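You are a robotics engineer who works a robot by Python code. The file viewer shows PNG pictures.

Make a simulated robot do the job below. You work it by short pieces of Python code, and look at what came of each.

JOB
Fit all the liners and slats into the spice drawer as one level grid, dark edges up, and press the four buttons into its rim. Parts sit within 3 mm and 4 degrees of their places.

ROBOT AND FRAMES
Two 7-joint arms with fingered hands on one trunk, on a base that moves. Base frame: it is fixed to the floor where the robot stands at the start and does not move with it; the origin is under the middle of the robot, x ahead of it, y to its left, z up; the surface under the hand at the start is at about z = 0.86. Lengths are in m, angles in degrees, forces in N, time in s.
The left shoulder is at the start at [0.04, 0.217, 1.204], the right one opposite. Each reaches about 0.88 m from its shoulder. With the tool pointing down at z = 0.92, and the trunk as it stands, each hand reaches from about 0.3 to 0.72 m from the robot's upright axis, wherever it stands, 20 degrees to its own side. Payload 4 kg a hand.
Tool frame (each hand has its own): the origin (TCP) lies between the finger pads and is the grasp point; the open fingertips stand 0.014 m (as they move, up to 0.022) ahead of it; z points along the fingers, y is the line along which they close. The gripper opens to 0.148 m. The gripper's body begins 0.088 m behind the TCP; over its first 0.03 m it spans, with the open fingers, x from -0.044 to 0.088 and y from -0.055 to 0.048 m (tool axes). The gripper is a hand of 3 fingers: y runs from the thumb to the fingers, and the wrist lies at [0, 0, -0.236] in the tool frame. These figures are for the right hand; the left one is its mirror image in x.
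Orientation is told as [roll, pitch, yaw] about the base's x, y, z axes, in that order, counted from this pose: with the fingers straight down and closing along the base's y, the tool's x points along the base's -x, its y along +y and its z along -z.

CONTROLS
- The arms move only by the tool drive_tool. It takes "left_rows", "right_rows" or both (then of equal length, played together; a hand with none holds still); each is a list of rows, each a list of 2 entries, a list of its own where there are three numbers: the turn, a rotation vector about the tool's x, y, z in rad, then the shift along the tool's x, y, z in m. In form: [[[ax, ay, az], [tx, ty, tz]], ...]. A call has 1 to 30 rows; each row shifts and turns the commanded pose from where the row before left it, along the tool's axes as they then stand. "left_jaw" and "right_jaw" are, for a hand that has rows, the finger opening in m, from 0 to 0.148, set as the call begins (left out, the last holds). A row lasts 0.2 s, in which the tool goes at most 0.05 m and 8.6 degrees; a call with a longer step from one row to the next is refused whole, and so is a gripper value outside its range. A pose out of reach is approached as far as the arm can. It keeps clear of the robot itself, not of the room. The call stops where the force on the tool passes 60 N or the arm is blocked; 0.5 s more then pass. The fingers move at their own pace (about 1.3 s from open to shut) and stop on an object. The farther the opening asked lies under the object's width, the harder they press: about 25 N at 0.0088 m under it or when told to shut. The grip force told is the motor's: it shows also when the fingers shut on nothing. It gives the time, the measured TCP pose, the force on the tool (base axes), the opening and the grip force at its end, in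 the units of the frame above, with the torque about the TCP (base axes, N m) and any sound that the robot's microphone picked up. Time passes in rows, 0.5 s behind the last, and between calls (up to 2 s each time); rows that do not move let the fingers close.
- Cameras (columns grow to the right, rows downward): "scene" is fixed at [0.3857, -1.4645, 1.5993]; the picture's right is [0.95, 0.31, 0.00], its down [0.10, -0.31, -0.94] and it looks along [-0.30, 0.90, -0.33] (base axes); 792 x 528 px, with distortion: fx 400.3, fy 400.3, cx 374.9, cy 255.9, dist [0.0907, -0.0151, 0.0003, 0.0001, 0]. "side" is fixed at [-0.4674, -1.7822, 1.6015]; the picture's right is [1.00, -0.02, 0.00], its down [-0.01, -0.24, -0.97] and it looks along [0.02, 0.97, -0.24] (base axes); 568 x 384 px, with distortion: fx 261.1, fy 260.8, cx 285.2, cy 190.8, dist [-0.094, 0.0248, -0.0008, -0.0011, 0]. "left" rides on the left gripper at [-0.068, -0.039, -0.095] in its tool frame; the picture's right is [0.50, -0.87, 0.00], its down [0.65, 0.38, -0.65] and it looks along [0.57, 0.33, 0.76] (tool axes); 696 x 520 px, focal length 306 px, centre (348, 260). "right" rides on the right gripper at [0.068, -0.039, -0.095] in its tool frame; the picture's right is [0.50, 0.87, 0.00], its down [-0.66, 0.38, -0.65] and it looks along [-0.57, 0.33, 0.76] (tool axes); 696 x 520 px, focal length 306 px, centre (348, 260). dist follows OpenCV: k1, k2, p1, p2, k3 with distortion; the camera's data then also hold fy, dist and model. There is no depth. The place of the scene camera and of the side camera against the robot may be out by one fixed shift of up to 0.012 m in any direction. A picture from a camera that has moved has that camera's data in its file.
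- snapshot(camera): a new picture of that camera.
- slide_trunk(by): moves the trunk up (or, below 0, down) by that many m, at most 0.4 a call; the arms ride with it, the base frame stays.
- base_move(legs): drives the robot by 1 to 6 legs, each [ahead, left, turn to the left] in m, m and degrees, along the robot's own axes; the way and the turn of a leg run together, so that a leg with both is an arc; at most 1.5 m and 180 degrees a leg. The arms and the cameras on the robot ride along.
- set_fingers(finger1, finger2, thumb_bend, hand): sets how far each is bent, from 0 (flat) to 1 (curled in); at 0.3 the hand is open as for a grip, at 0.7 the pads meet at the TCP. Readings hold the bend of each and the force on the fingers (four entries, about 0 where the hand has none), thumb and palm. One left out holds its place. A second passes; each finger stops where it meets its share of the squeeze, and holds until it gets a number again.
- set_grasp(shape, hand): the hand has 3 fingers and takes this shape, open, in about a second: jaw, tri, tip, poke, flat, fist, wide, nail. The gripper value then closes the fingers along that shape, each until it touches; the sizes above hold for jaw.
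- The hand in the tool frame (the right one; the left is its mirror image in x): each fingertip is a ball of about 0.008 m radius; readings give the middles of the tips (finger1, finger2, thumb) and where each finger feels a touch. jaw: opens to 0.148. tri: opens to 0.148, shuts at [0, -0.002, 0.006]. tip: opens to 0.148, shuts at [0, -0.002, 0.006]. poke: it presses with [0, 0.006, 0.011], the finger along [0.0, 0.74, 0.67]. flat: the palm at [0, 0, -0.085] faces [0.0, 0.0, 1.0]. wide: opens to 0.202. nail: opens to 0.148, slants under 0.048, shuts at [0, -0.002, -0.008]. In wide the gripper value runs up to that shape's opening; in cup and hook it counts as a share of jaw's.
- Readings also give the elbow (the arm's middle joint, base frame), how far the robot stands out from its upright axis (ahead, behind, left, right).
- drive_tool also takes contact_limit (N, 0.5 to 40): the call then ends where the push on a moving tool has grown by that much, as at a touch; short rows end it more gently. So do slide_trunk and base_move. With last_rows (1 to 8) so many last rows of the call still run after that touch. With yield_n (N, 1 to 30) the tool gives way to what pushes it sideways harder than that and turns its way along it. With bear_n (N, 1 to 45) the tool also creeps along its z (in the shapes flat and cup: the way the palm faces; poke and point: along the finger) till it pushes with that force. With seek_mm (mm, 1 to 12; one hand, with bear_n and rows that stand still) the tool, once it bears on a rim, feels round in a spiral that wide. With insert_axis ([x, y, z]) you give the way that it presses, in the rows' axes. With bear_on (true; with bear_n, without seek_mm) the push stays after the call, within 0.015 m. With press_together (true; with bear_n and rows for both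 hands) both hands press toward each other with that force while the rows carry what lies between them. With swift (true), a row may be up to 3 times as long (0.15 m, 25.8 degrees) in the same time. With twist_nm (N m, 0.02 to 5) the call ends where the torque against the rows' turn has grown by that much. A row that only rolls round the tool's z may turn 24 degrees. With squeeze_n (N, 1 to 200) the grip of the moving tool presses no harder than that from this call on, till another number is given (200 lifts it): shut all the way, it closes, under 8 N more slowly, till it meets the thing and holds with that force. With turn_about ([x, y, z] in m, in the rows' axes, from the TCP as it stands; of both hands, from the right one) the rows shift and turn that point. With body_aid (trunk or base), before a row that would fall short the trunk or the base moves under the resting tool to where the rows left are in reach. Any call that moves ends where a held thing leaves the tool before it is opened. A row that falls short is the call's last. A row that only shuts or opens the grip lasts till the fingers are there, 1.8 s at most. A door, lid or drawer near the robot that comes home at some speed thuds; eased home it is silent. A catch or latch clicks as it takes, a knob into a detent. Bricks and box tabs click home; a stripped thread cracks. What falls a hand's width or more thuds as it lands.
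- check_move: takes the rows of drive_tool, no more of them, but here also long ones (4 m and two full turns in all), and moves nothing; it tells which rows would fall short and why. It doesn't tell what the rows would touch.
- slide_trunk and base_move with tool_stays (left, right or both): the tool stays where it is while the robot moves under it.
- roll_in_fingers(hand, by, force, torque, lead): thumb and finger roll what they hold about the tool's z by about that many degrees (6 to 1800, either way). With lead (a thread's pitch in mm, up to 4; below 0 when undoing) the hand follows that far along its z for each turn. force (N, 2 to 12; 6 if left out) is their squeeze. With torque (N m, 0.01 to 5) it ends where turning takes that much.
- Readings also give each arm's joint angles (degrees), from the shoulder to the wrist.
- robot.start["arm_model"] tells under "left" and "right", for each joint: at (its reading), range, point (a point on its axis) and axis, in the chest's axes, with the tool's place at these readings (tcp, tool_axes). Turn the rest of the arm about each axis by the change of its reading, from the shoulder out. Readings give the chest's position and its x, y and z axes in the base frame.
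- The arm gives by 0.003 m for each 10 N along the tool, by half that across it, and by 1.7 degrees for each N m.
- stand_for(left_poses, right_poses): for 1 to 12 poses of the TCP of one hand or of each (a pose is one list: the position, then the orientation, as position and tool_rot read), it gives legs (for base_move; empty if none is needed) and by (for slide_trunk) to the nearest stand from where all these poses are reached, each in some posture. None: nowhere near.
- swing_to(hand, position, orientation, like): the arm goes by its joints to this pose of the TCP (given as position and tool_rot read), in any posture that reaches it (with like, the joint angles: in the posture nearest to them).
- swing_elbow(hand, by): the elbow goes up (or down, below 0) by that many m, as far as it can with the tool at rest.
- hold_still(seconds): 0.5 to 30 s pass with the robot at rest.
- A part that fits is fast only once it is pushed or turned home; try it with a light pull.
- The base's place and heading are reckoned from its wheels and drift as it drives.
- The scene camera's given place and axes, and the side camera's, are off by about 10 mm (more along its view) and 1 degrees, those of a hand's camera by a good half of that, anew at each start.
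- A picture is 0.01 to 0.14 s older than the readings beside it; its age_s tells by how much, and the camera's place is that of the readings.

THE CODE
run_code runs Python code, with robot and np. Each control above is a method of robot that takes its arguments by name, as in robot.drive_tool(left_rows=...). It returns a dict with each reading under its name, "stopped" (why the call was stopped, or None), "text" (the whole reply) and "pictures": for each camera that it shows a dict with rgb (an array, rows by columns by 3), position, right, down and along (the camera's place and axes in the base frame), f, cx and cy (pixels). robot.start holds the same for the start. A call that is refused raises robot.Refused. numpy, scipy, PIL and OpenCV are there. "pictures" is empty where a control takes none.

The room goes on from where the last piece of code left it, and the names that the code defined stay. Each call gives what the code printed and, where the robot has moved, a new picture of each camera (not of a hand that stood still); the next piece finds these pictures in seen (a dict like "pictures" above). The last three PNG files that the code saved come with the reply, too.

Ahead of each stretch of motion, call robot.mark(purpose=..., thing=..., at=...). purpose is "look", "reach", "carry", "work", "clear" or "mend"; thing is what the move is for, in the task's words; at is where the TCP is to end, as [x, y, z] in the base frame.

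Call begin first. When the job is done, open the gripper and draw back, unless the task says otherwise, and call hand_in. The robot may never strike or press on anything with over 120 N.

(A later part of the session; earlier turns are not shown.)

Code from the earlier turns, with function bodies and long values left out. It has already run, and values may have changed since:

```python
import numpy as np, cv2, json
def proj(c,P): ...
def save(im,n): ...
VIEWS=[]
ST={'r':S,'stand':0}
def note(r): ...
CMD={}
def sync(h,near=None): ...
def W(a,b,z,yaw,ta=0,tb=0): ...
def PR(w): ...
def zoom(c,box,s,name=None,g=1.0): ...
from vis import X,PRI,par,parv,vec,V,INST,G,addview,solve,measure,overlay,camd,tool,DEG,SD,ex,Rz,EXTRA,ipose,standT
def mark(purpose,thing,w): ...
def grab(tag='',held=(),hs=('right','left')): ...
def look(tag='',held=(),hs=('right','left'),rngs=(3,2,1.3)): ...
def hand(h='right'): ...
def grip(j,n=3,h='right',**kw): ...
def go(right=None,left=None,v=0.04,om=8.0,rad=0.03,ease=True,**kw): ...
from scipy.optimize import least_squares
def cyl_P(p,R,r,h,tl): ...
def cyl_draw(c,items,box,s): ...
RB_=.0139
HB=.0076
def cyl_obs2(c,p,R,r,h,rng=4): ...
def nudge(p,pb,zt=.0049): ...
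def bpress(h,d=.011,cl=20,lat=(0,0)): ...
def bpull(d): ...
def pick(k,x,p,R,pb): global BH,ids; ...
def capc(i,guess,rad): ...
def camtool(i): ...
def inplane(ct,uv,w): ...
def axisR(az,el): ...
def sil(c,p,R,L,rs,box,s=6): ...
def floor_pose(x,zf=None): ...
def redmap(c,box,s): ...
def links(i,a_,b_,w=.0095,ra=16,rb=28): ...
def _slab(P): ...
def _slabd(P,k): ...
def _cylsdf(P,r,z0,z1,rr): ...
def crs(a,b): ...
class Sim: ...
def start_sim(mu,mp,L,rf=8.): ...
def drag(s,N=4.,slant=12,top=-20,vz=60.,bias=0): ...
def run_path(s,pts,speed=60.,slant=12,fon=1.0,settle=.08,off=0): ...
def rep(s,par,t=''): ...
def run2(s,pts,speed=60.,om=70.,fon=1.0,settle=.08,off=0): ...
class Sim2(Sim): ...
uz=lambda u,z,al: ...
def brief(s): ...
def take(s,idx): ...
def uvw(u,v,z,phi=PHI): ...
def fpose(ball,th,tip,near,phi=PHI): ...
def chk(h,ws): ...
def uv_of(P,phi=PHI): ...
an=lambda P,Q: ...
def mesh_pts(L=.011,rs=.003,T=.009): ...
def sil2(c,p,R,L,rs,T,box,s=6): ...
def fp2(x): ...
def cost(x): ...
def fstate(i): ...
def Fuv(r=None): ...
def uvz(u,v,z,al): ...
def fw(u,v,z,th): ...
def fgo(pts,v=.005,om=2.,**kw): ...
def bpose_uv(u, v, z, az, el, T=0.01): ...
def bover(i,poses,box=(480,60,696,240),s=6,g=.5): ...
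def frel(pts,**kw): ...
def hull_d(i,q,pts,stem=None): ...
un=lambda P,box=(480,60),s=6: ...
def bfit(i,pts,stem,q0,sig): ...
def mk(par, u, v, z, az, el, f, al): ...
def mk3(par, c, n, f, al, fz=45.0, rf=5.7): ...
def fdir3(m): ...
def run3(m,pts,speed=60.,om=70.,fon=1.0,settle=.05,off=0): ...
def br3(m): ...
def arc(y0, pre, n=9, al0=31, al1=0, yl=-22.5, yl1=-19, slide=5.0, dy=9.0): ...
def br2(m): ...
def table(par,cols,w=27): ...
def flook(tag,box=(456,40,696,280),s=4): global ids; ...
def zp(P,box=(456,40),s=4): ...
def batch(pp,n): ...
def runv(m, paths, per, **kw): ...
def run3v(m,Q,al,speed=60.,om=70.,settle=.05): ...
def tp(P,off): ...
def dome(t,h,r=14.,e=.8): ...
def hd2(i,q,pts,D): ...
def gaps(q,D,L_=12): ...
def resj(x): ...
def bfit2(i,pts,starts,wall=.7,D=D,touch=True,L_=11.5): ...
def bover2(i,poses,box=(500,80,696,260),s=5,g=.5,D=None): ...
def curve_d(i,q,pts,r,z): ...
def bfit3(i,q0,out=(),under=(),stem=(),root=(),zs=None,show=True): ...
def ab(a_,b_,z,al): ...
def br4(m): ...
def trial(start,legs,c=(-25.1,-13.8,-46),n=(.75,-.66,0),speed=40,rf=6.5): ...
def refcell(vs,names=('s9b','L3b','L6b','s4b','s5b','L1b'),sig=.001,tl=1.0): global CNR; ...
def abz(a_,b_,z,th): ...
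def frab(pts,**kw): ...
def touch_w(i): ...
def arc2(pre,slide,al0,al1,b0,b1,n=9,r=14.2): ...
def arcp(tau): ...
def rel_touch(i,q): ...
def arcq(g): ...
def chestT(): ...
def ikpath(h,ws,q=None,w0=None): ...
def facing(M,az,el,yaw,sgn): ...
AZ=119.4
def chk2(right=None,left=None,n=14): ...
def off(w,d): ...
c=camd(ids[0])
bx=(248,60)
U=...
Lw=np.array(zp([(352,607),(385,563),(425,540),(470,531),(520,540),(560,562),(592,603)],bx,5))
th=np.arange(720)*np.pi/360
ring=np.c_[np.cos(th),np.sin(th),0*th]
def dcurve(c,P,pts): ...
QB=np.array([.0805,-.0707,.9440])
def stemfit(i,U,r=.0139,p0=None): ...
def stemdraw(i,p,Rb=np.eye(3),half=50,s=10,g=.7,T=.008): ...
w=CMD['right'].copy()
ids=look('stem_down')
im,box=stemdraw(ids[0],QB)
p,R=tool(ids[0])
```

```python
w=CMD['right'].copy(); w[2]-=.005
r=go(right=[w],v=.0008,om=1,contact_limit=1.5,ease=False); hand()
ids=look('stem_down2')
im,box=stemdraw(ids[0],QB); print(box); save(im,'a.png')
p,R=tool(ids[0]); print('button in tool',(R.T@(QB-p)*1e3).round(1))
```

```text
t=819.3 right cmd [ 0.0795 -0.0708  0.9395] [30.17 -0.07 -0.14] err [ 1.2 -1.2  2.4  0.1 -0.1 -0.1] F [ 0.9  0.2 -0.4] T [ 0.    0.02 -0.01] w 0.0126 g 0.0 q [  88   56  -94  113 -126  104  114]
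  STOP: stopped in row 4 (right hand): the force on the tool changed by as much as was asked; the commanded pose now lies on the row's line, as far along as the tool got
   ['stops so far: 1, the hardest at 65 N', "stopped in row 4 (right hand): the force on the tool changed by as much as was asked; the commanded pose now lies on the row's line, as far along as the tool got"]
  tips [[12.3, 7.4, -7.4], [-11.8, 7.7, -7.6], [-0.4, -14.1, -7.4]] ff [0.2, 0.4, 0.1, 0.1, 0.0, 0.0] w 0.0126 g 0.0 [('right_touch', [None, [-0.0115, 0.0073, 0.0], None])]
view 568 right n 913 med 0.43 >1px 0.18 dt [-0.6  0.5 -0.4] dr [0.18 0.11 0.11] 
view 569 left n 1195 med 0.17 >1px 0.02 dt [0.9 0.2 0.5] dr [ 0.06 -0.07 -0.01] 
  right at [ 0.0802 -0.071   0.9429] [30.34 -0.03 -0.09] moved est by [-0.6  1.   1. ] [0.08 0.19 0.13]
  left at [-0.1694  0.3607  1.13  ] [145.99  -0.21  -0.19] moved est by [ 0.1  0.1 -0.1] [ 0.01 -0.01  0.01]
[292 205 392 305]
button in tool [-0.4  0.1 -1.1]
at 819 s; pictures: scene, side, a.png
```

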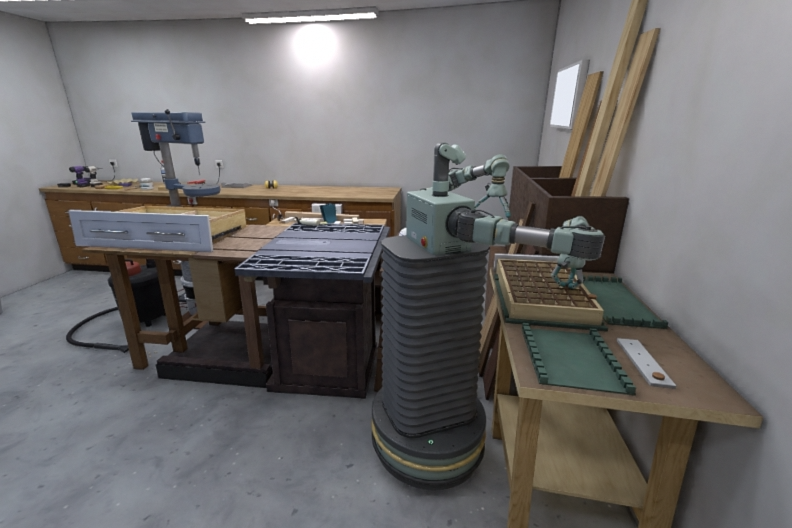

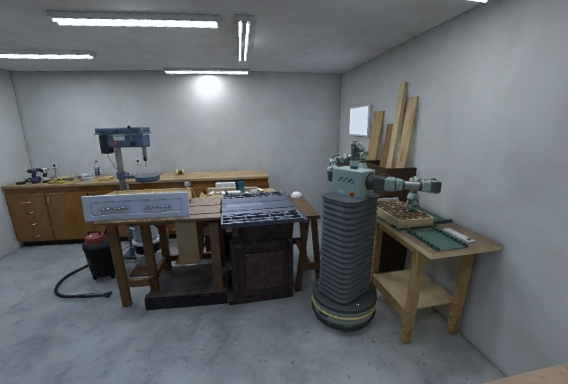

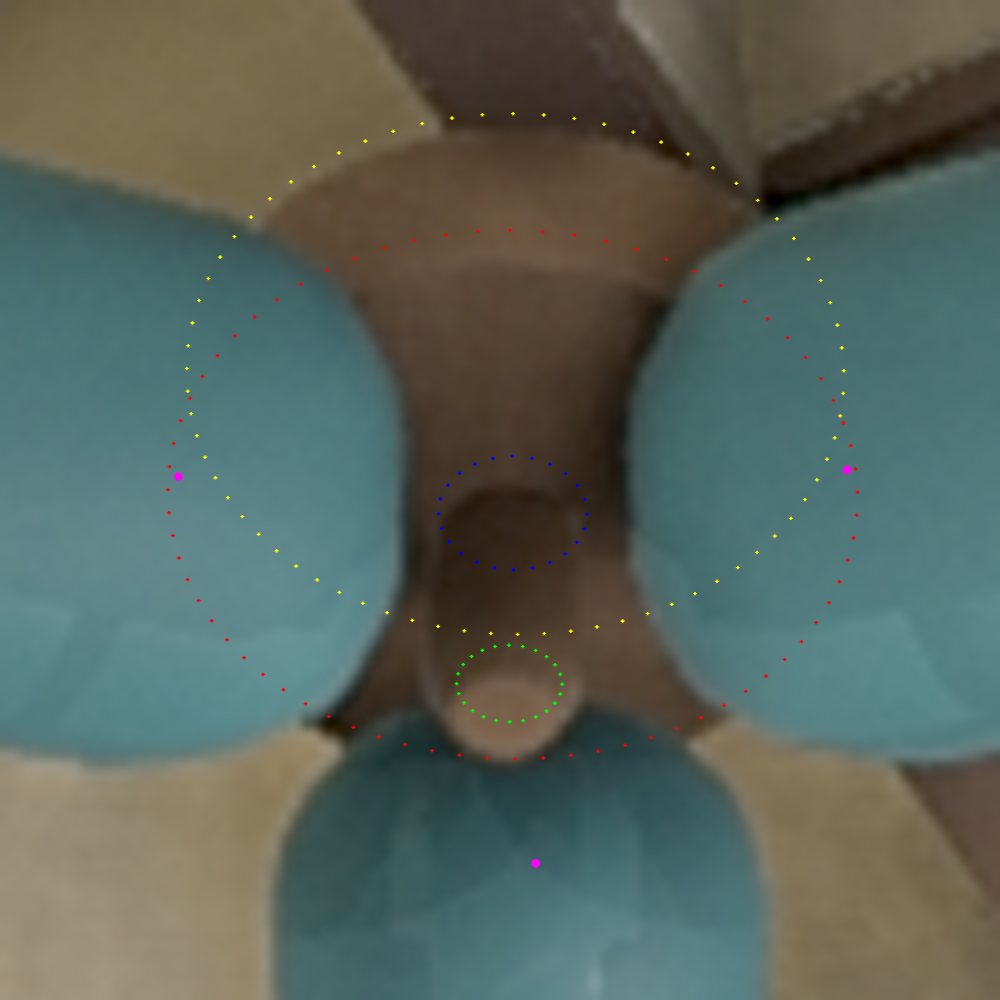

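```python
r=grip(0.0,n=3,squeeze_n=5,bear_n=1.5); sync('right')
ids=look('stem_grip')
im,box=stemdraw(ids[0],QB); print(box); save(im,'a.png')
p,R=tool(ids[0]); print('button in tool',(R.T@(QB-p)*1e3).round(1))
```

```text
t=820.5 None F [1.5 0.5 0. ] T [ 0.    0.01 -0.01]
  tips [[8.6, 4.1, -8.8], [-8.3, 4.4, -8.4], [0.6, -9.0, -8.7]] ff [3.6, 4.2, 0.0, 0.0, 4.3, 0.0] w 0.003 g 5.4 [('right_touch', [[0.0032, 0.0009, -0.0099], [-0.0031, 0.0019, -0.0066], [0.0001, -0.0037, -0.0081]])]
view 570 right n 941 med 0.42 >1px 0.15 dt [-0.9  0.8 -0.1] dr [ 0.15 -0.08  0.04] 
view 571 left n 1201 med 0.17 >1px 0.01 dt [0.9 0.2 0.4] dr [ 0.05 -0.06 -0.02] 
  right at [ 0.0807 -0.0692  0.9418] [30.27  0.03 -0.27] moved est by [ 0.6  1.8 -0.5] [ 0.02  0.25 -0.04]
  left at [-0.1691  0.3606  1.1301] [145.97  -0.2   -0.18] moved est by [ 0.2 -0.1  0. ] [-0.02  0.    0.01]
[291 204 391 304]
button in tool [ 0.9 -1.2 -2.2]
at 820 s; pictures: scene, right, side, a.png
```

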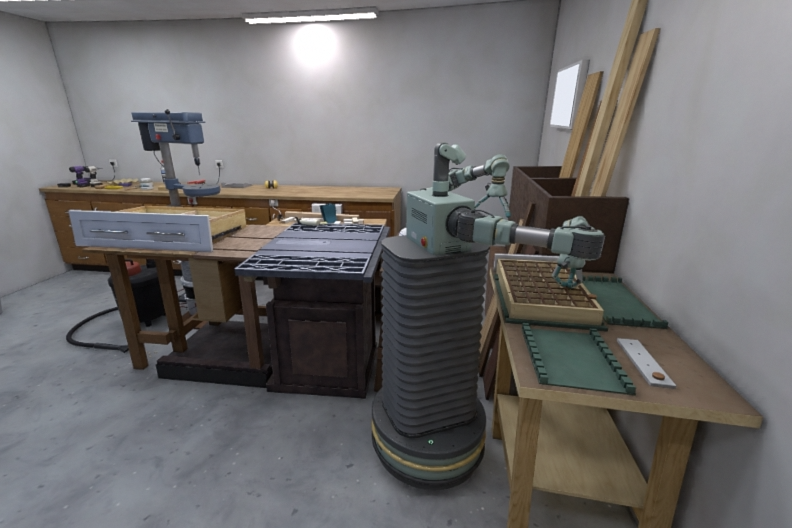

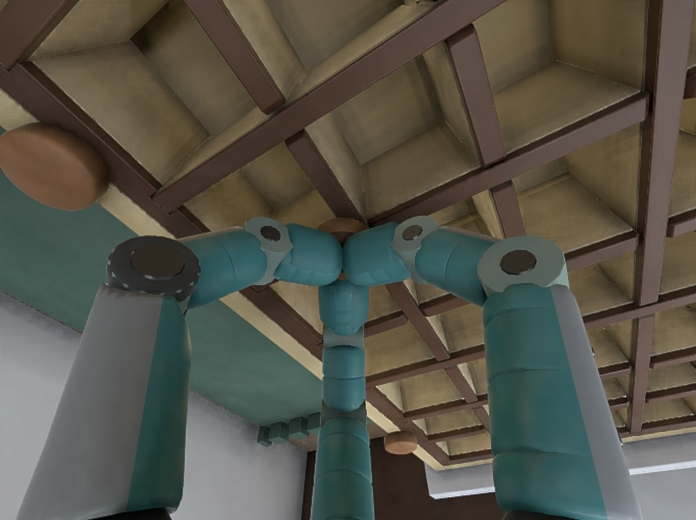

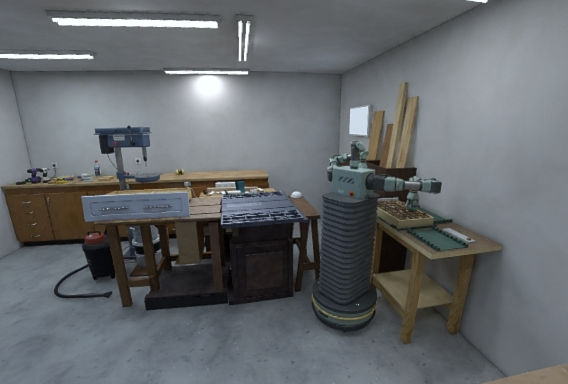

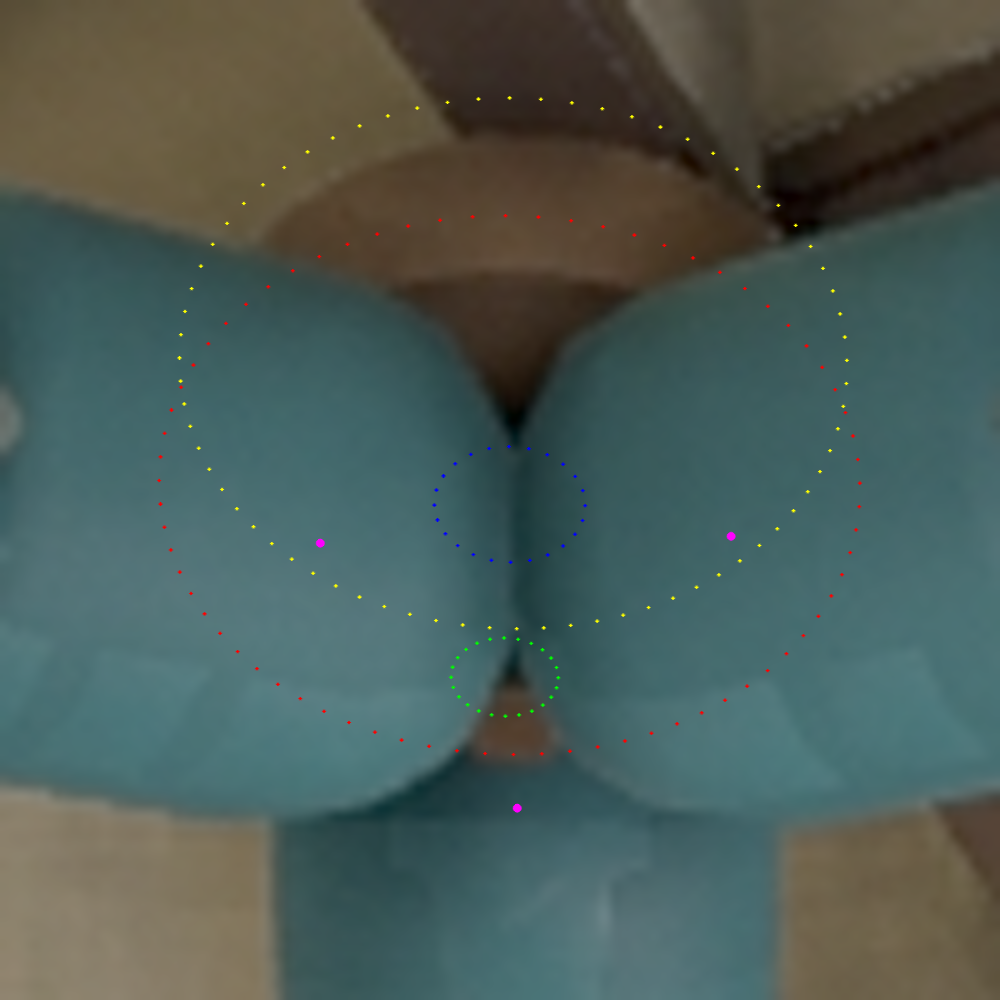

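```python
w=CMD['right'].copy(); w[2]+=.005
r=go(right=[w],v=.002,om=1); hand()
i0=grab('stem_lift')
M=np.array([0.0,-.015,1.08]); wr,u=facing(M,AZ,0,64,1); wl,_=facing(M,AZ,0,114.8,-1)
mark('mend','button',off(wl,u*.07))
r=go(left=[off(wl,u*.07)],v=.035,om=6,left_jaw=.05); hand('left'); hand()
i1=grab('stem_lift2')
save(np.hstack([zoom(VIEWS[i],(291,204,391,304),7,g=.7) for i in (ids[0],i0[0],i1[0])]),'a.png')
```

```text
t=821.8 right cmd [ 0.0807 -0.0692  0.9468] [30.27  0.03 -0.27] err [-2.2 -0.7  0.3 -0.  -0.3  0. ] F [1.2 0.8 0.4] T [0.01 0.01 0.  ] w 0.0031 g 4.9 q [  89   56  -94  113 -125  104  113]
   ['stops so far: 1, the hardest at 65 N']
  tips [[8.6, 4.1, -8.8], [-8.0, 5.2, -7.4], [0.1, -9.7, -7.8]] ff [3.9, 4.1, 0.1, 0.0, 4.0, 0.1] w 0.0031 g 4.9 [('right_touch', [[0.0037, 0.0014, -0.0078], [-0.0028, 0.0019, -0.0084], [-0.0002, -0.0031, -0.0075]])]
t=826.0 left cmd [-0.0344  0.046   1.08  ] [114.8  -78.41 -44.18] err [1.2 0.8 1.8 0.1 0.  0.1] F [-0.2 -0.2  0.4] T [-0.02  0.    0.  ] w 0.05 g 0.0 q [  32   10  -34  116 -113   65   34]
   ['stops so far: 1, the hardest at 65 N']
  tips [[-27.7, 16.0, 5.6], [28.1, 16.5, 6.0], [0.1, -32.9, 6.2]] ff [0.1, 0.0, 0.1, 0.0, 0.0, 0.0] w 0.05 g 0.0 [('right_touch', [[0.0036, 0.0004, -0.0077], [-0.0018, 0.0021, -0.0079], [-0.0003, -0.0034, -0.0088]])]
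  tips [[6.4, 5.3, -7.7], [-8.0, 5.2, -7.4], [0.5, -9.4, -9.0]] ff [3.8, 4.3, 0.1, 0.0, 3.5, 0.0] w 0.0031 g 4.5 [('right_touch', [[0.0036, 0.0004, -0.0077], [-0.0018, 0.0021, -0.0079], [-0.0003, -0.0034, -0.0088]])]
at 826 s; pictures: scene, right, left, side
```

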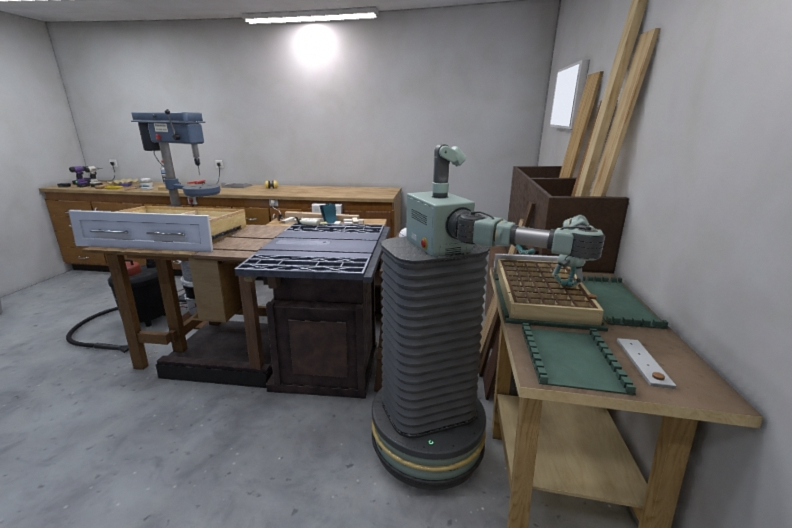

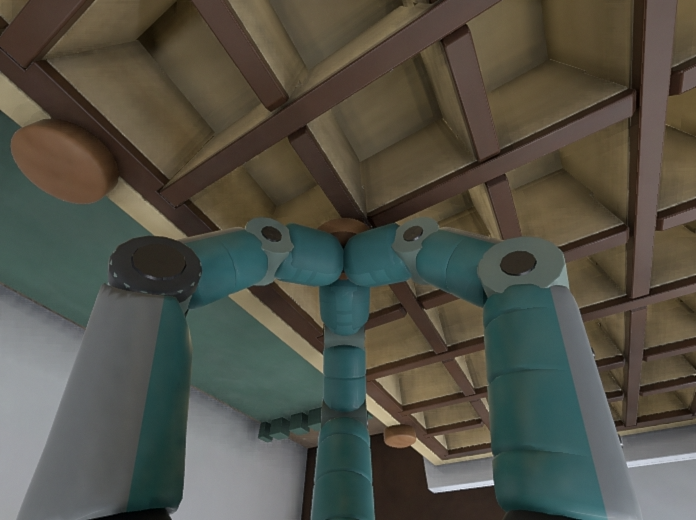

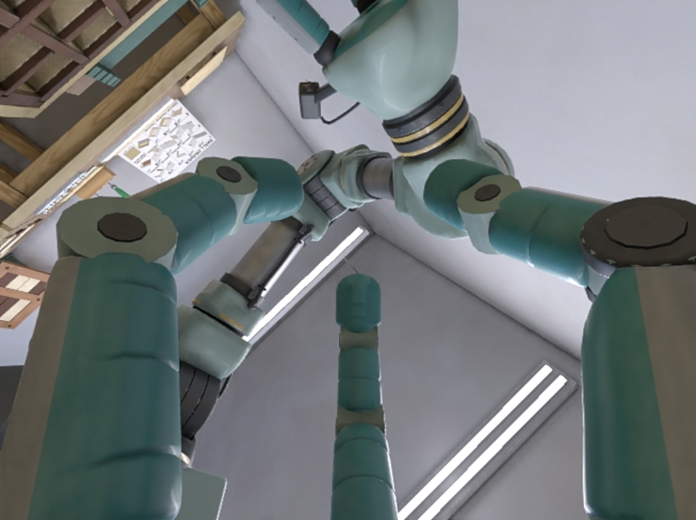

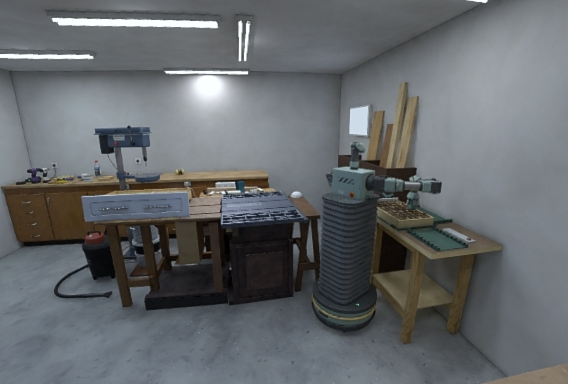

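```python
print(ids,i0,i1)
save(np.hstack([zoom(VIEWS[i],(311,209,375,295),9,g=.7) for i in (ids[0],i0[0],i1[0])]),'b.png')
for i in (ids[0],i0[0],i1[0]):
    im=VIEWS[i]['rgb'].astype(float); col=im[212:245,340:346].mean(1); print(i,col[:,0].round(0).astype(int))
for i in (ids[0],i0[0],i1[0]):
    im=VIEWS[i]['rgb'].astype(float); col=im[268:286,341:344].mean(1); print(i,(col[:,0]-col[:,1]).round(0).astype(int))
```

```text
[570, 571] [572, 573] [574, 575]
570 [28 26 24 24 22 30 41 44 46 49 52 54 56 58 60 60 62 64 63 46 39 35 36 33 32 30 27 24 21 16 13 11 10]
572 [29 26 26 24 23 42 57 58 60 61 62 64 67 67 68 68 70 71 70 54 46 42 42 38 36 33 31 28 24 19 14 12 12]
574 [36 34 32 30 33 41 59 61 62 64 66 70 72 75 77 78 80 81 80 66 54 50 49 46 43 41 38 36 32 29 24 18 15]
570 [-22 -20 -15  -8  -1   6  11  14  16  17  15   8  -6 -17 -22 -24 -23 -24]
572 [-27 -26 -22 -15  -6   3  10  14  17  17  13   2 -11 -20 -23 -23 -24 -26]
574 [-28 -25 -20 -12  -3   4  10  14  16  17  13   2 -12 -21 -24 -25 -26 -27]
at 826 s; pictures: b.png
```

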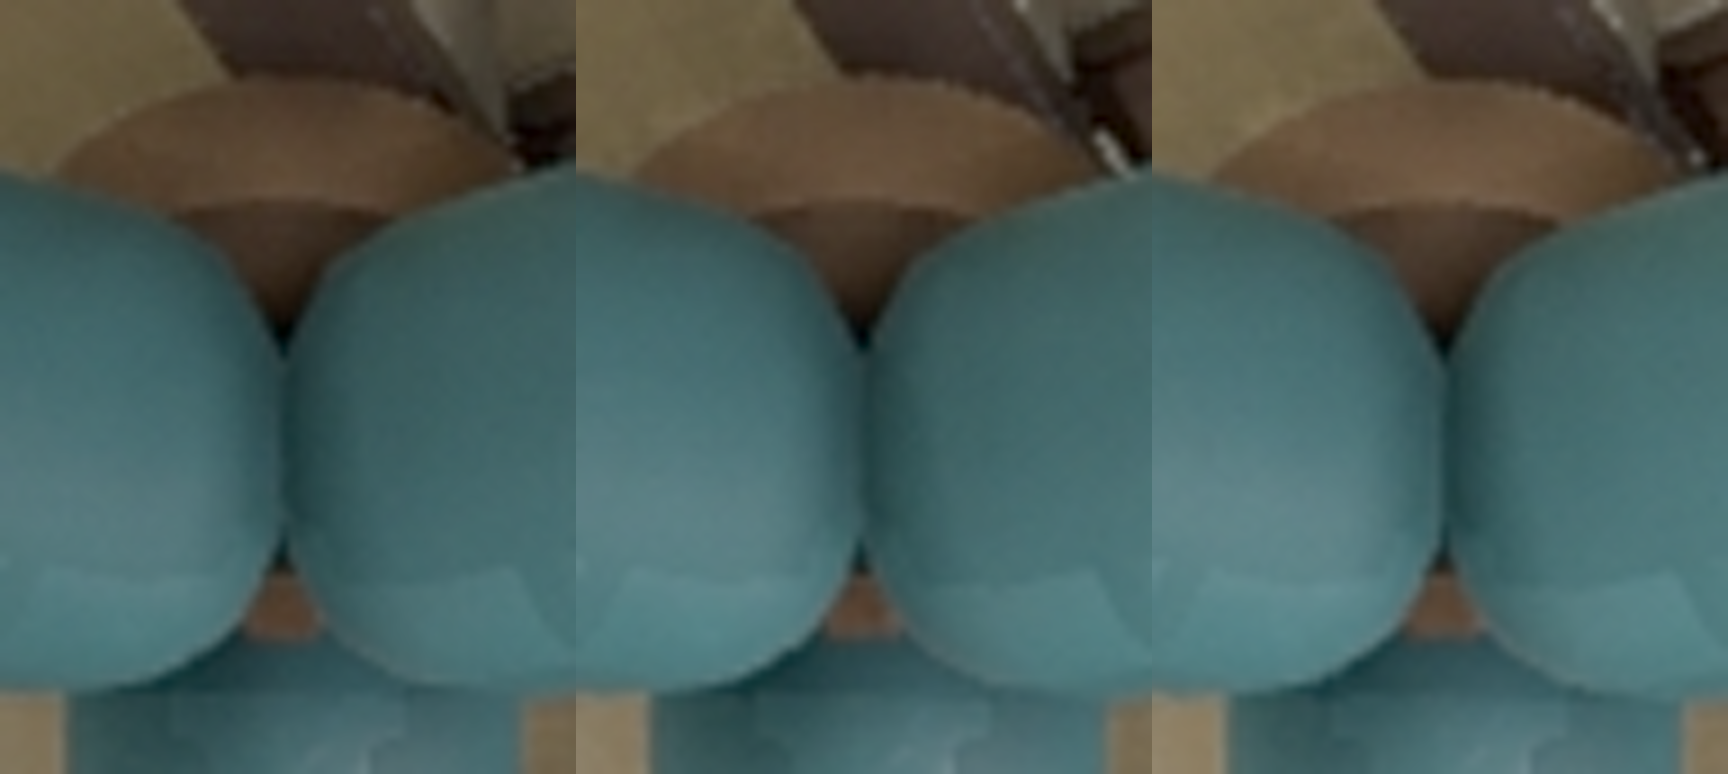

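```python
c0=CMD['right']; mark('mend','button',wr)
r=go(right=[W(c0[0],c0[1],.972,c0[3]),wr],v=.012,om=5,rad=.012,still=1); hand()
ids=grab('face')
save(zoom(VIEWS[ids[0]],(198,60,498,360),4,g=.8),'a.png'); save(zoom(VIEWS[ids[1]],(198,40,498,340),4,g=.8),'b.png')
```

```text
t=831.0 right cmd [ 0.    -0.015  1.08 ] [64.   78.41 44.18] err [ 0.9 -1.4 -0.  -0.4 -0.  -0.3] F [-0.1 -0.2 -0.4] T [ 0.02 -0.    0.01] w 0.0032 g 5.1 q [ 50  72 -62 106 -29  69  29]
   ['stops so far: 1, the hardest at 65 N']
  tips [[6.4, 5.3, -7.7], [-6.9, 4.3, -9.7], [0.5, -9.4, -9.0]] ff [3.8, 4.3, 0.1, 0.0, 3.7, 0.0] w 0.0032 g 5.1 [('right_touch', [[0.0024, 0.0029, -0.0082], [-0.0018, 0.0019, -0.0093], [0.0001, -0.003, -0.0087]])]
at 831 s; pictures: scene, right, side, a.png, b.png
```

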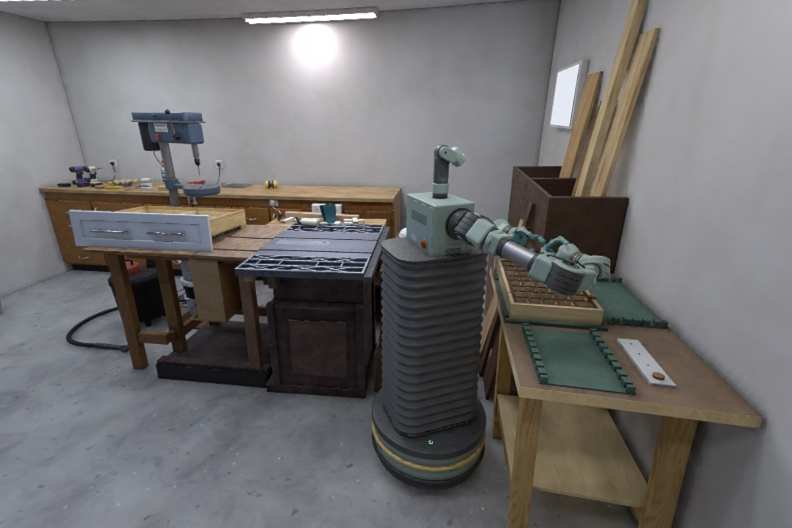

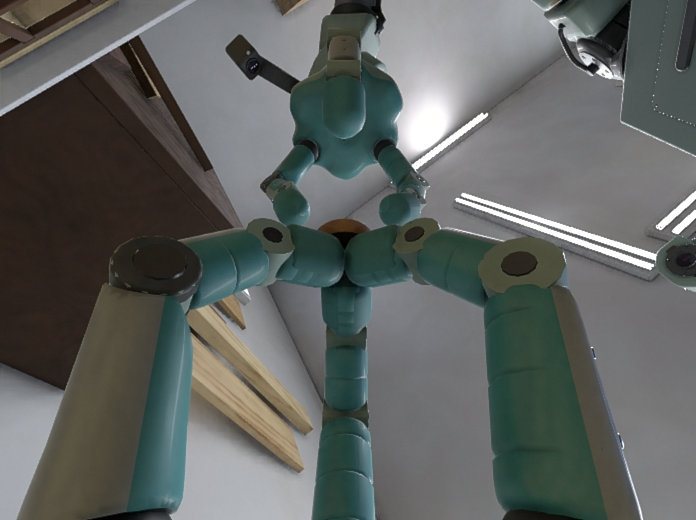

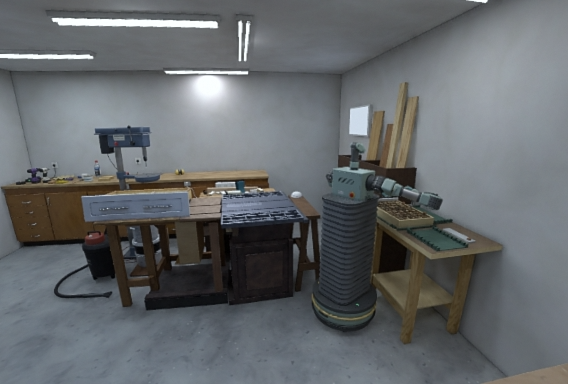

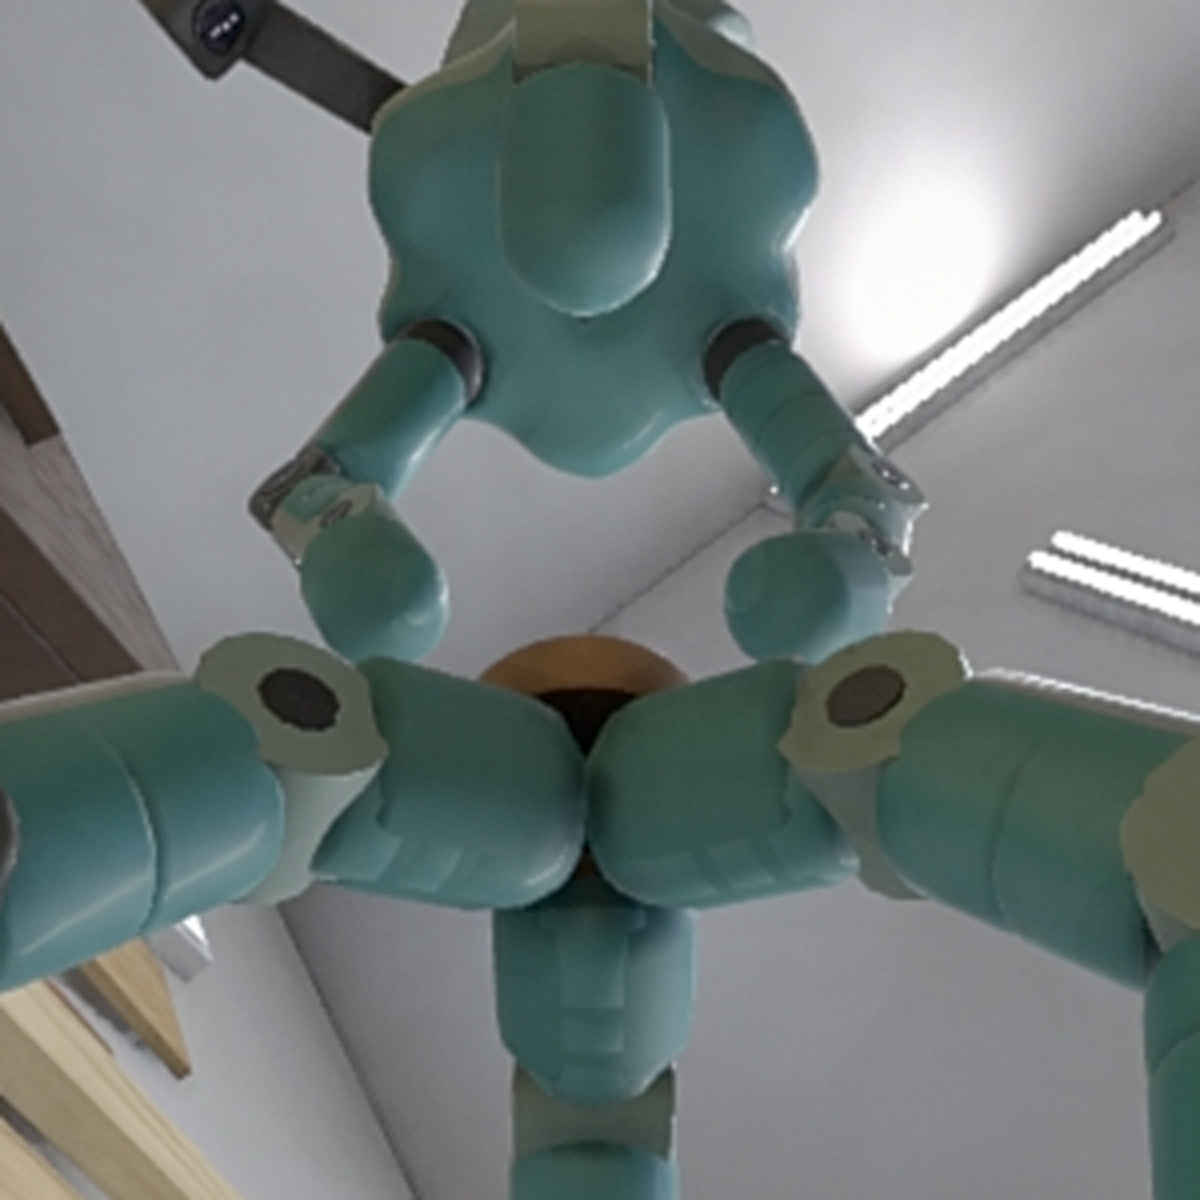

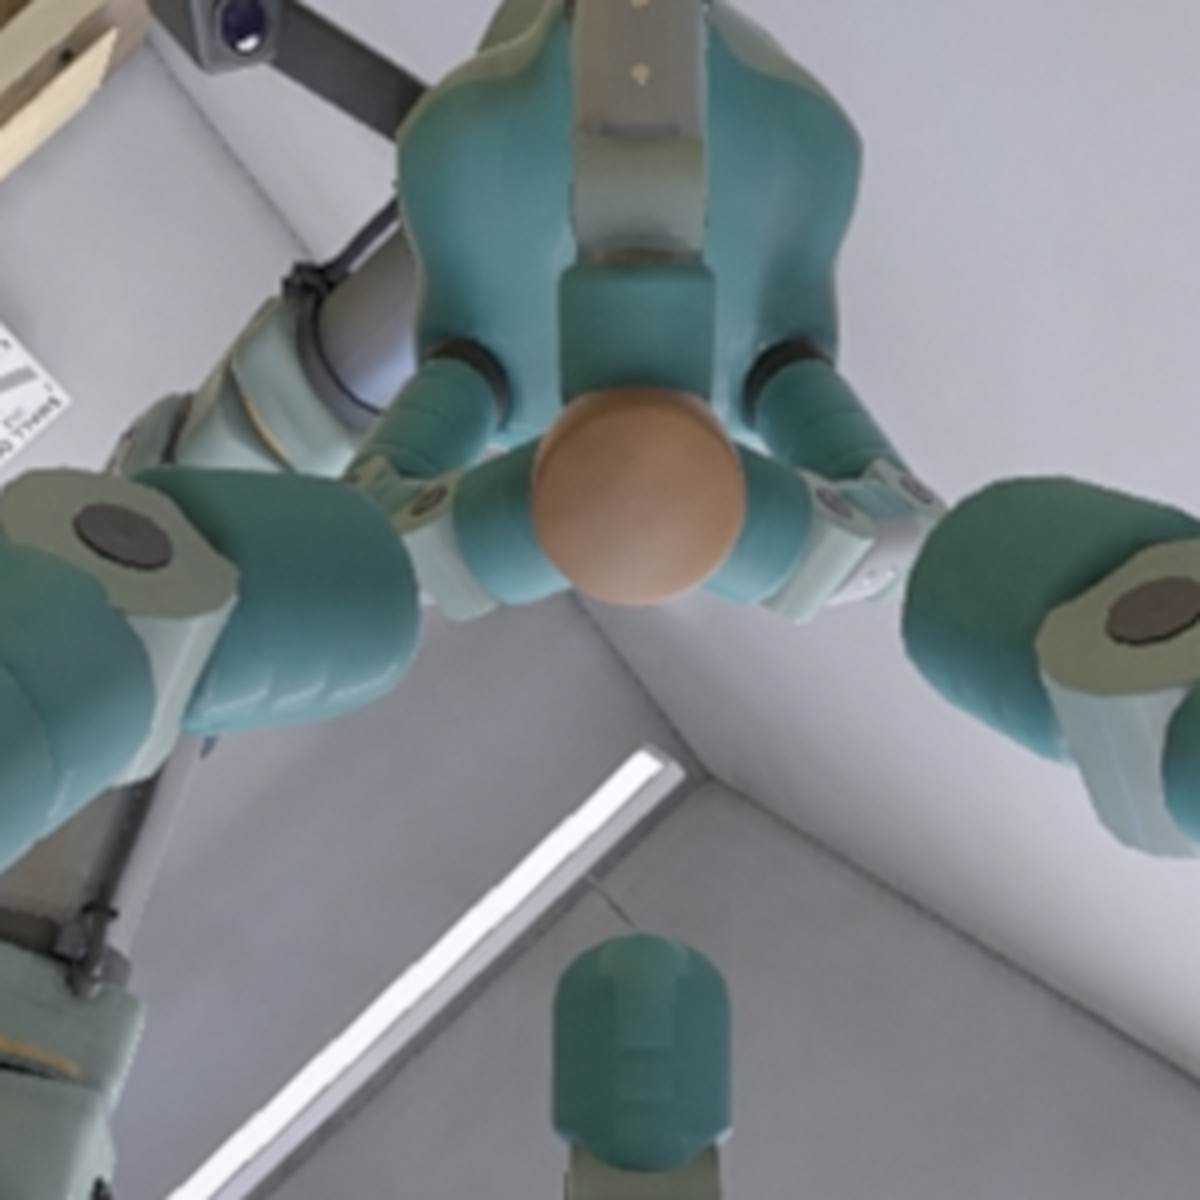

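```python
def outline_fit(i,p,Rb,rngs=(6,4,2.5,2),sig=(.01,.01,.01),h=None,free_tilt=0):
    c=camd(i); h=HB if h is None else h; x=np.zeros(5)
    G_=lambda x:(p+Rb@x[:3],Rb@ex(np.r_[x[3:],0]))
    for rng in rngs:
        O=cyl_obs2(c,*G_(x),RB_,h,rng)
        f=lambda x: np.r_[((proj(c,cyl_P(*G_(x),RB_,h,[o[0] for o in O]))-np.array([o[1] for o in O]))*np.array([o[2] for o in O])).sum(1),.3*x/np.r_[sig,[free_tilt*DEG+1e-6]*2]]
        s=least_squares(f,x,loss='soft_l1',f_scale=.4,x_scale=[1e-3]*3+[.01]*2); x=s.x
    print('outline shift',(x[:3]*1e3).round(2),(x[3:]/DEG).round(1),'n',len(O),'med %.2f'%np.median(abs(s.fun)))
    pb,R2=G_(x); uu=proj(c,pb); box=np.array([uu[0]-55,uu[1]-55,uu[0]+55,uu[1]+55]).astype(int)
    return pb,R2,cyl_draw(c,[(pb,R2,RB_,h,O)],box,8)
def ho_state():
    pr,Rr=tool(ids[0]); pl,Rl=tool(ids[1]); p0=pr+Rr@[0,0,.0075]
    print('kin: face in left tool',(Rl.T@(p0-pl)*1e3).round(2),'axis',(Rl.T@Rr[:,2]/DEG).round(1)[:2],'roll',np.degrees(np.arctan2(*(Rl.T@Rr[:,1])[[0,1]])).round(1))
    pb,Rb,im=outline_fit(ids[1],p0,Rr); e=Rl.T@(pb-pl); print('cam: face in left tool',(e*1e3).round(2)); save(im,'a.png'); return e,Rl.T@(p0-pl)
e,ek=ho_state()
# reference: where the face stood in the right tool in the two good grips
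for i in (462,484,498):
    p,R=tool(i); Rb=R@np.diag([1,-1,-1.]); pb,_,im=outline_fit(i,p+R@[0,0,.005],Rb); print(i,(R.T@(pb-p)*1e3).round(2))
```

```text
kin: face in left tool [ 1.46  1.68 64.11] axis [-0.3 -0.1] roll 60.1
outline shift [-0.65 -1.45  3.06] [-0. -0.] n 64 med 0.46
cam: face in left tool [ 0.52  0.39 61.06]
outline shift [-0.87 -0.1  -0.27] [-0.  0.] n 44 med 0.14
462 [-0.87  0.1   5.27]
outline shift [-1.94 -0.53  0.37] [-0. -0.] n 46 med 0.17
484 [-1.94  0.53  4.63]
outline shift [-0.97 -1.1  -1.2 ] [-0. -0.] n 43 med 0.16
498 [-0.97  1.1   6.2 ]
at 831 s; pictures: a.png
```

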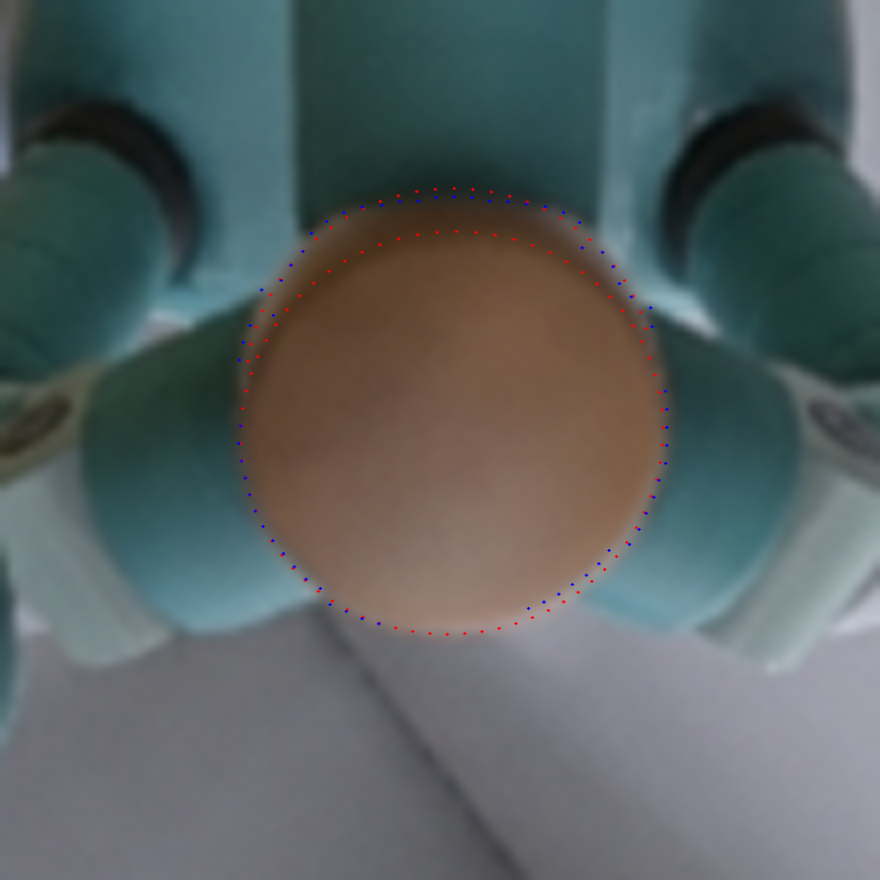

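```python
def tshift(h,d):
    w=CMD[h].copy(); w[:3]+=PR(w)[1]@np.array(d); return w
w=tshift('left',[.0014,.0011,.0635-.0075])
r=go(left=[w],v=.005,om=1,left_jaw=.042,contact_limit=3,still=1); hand('left'); hand()
ids=grab('face2'); e,ek=ho_state()
save(np.hstack([zoom(VIEWS[ids[0]],(248,130,448,330),4,g=.8),zoom(VIEWS[ids[1]],(258,130,458,330),4,g=.8)]),'b.png')
```

```text
t=834.2 left cmd [-0.0079 -0.0034  1.0813] [114.8  -78.41 -44.18] err [ 0.7 -0.1  0.8  0.2  0.2 -0. ] F [-0.1  0.   0.2] T [-0.01  0.01 -0.02] w 0.0411 g 0.0 q [  34    4  -38  112 -119   62   37]
   ['stops so far: 1, the hardest at 65 N']
  tips [[-25.4, 13.4, 5.9], [25.4, 14.1, 6.3], [0.2, -29.5, 6.3]] ff [0.0, 0.0, 0.0, 0.1, 0.0, 0.0] w 0.0411 g 0.0 [('right_touch', [[0.0018, 0.0021, -0.0097], [-0.0018, 0.0017, -0.0092], [0.0006, -0.0027, -0.0091]])]
  tips [[6.8, 5.7, -9.4], [-6.9, 4.3, -9.7], [0.5, -9.4, -9.0]] ff [3.7, 4.7, 0.1, 0.0, 3.7, 0.1] w 0.0033 g 5.4 [('right_touch', [[0.0018, 0.0021, -0.0097], [-0.0018, 0.0017, -0.0092], [0.0006, -0.0027, -0.0091]])]
kin: face in left tool [-0.96 -2.14 10.19] axis [-0.2  0.1] roll 60.1
outline shift [1.43 0.55 4.18] [ 0. -0.] n 41 med 0.42
cam: face in left tool [-1.2  -0.62  6.01]
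at 834 s; pictures: scene, left, side, a.png, b.png
```

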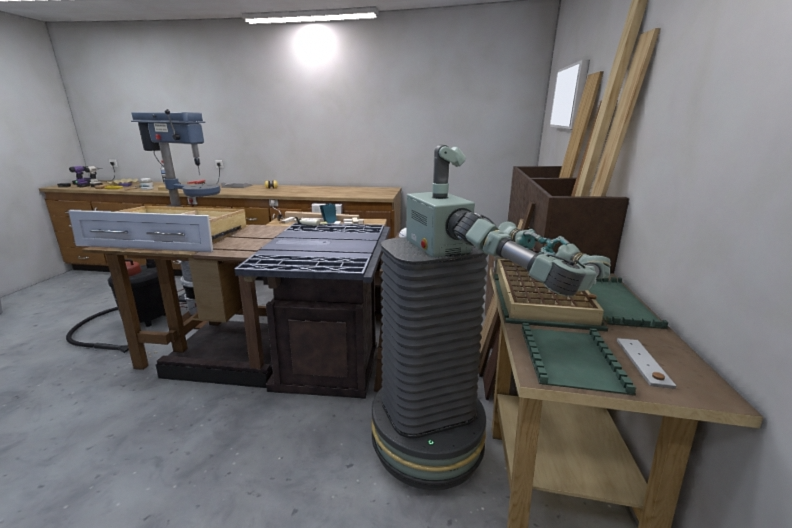

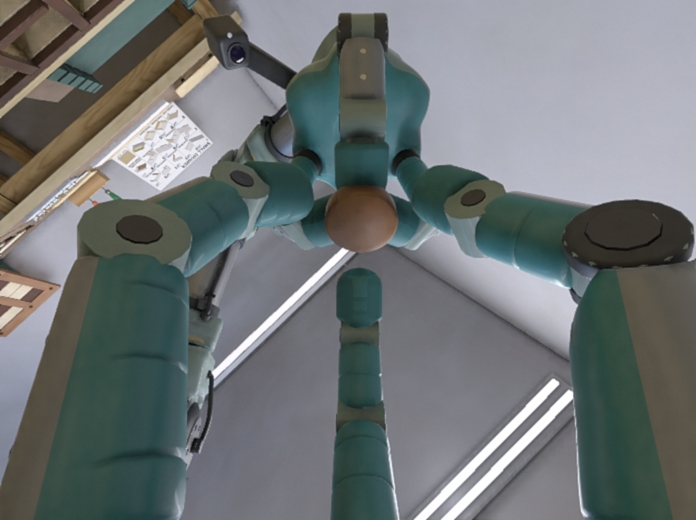

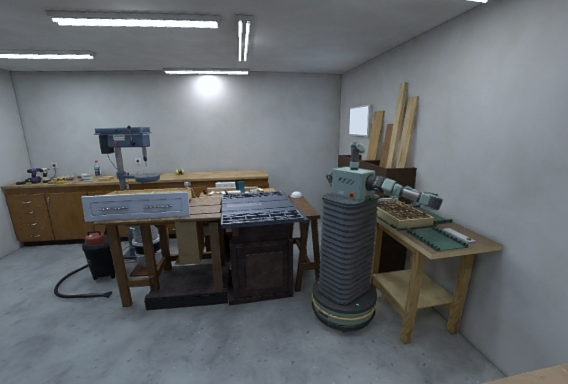

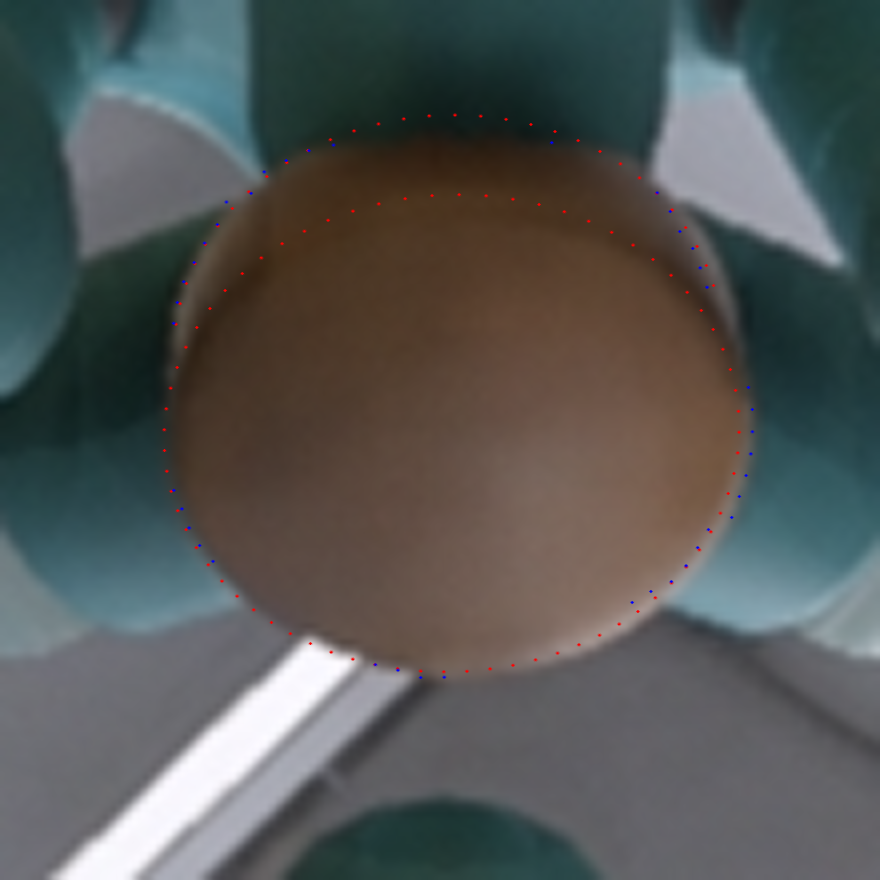

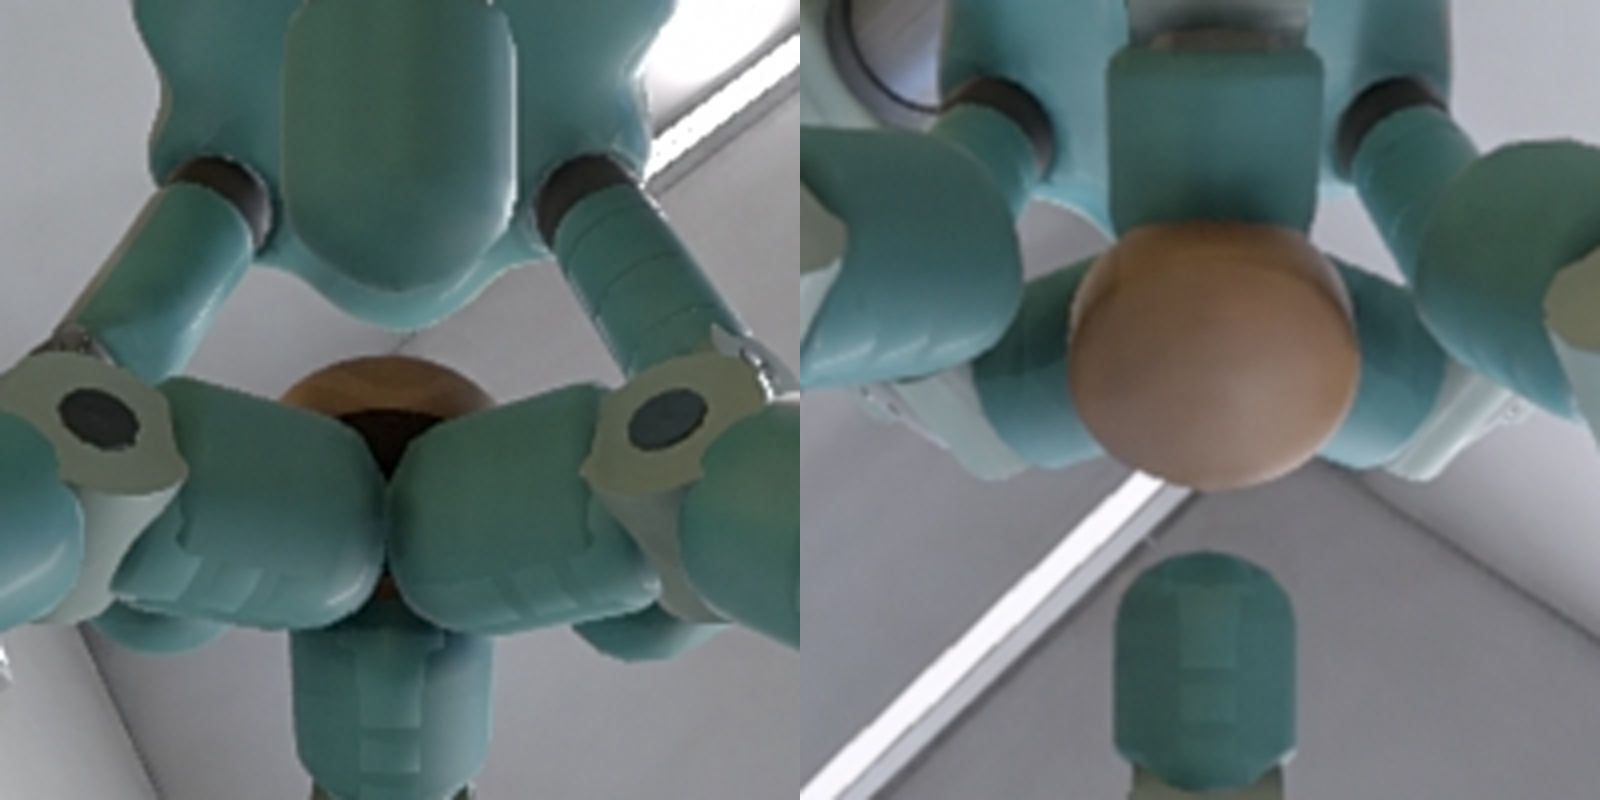

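```python
print('right',vec('right.t',3)*1e3,vec('right.r',3)/DEG,'left',vec('left.t',3)*1e3,vec('left.r',3)/DEG)
print([(i,VIEWS[i]['tips'].round(4).tolist()) for i in (456,458,476,492,ids[1])])
a=VIEWS[476]['rgb']; b=VIEWS[ids[1]]['rgb'][:,::-1]
save(cv2.resize(np.vstack([a[120:500],b[120:500]]),None,fx=2,fy=2,interpolation=cv2.INTER_CUBIC),'a.png')
```

```text
right [ 1.9295  1.3199 -0.5668] [ 0.0051 -0.0166  0.1817] left [5.1394 8.3404 3.0514] [-0.5345  0.4834 -0.1381]
[(456, [[0.0256, 0.0139, 0.0057], [-0.0247, 0.015, 0.0057], [-0.0004, -0.0287, 0.0059]]), (458, [[0.0256, 0.0139, 0.0057], [-0.0247, 0.015, 0.0057], [-0.0004, -0.0287, 0.0059]]), (476, [[0.0251, 0.0148, 0.0059], [-0.026, 0.0156, 0.0059], [-0.0002, -0.0289, 0.0056]]), (492, [[0.0251, 0.014, 0.006], [-0.0247, 0.0145, 0.0063], [0.0003, -0.0285, 0.0059]]), (579, [[-0.0254, 0.0134, 0.0059], [0.0254, 0.0141, 0.0063], [0.0002, -0.0295, 0.0063]])]
at 834 s; pictures: a.png
```

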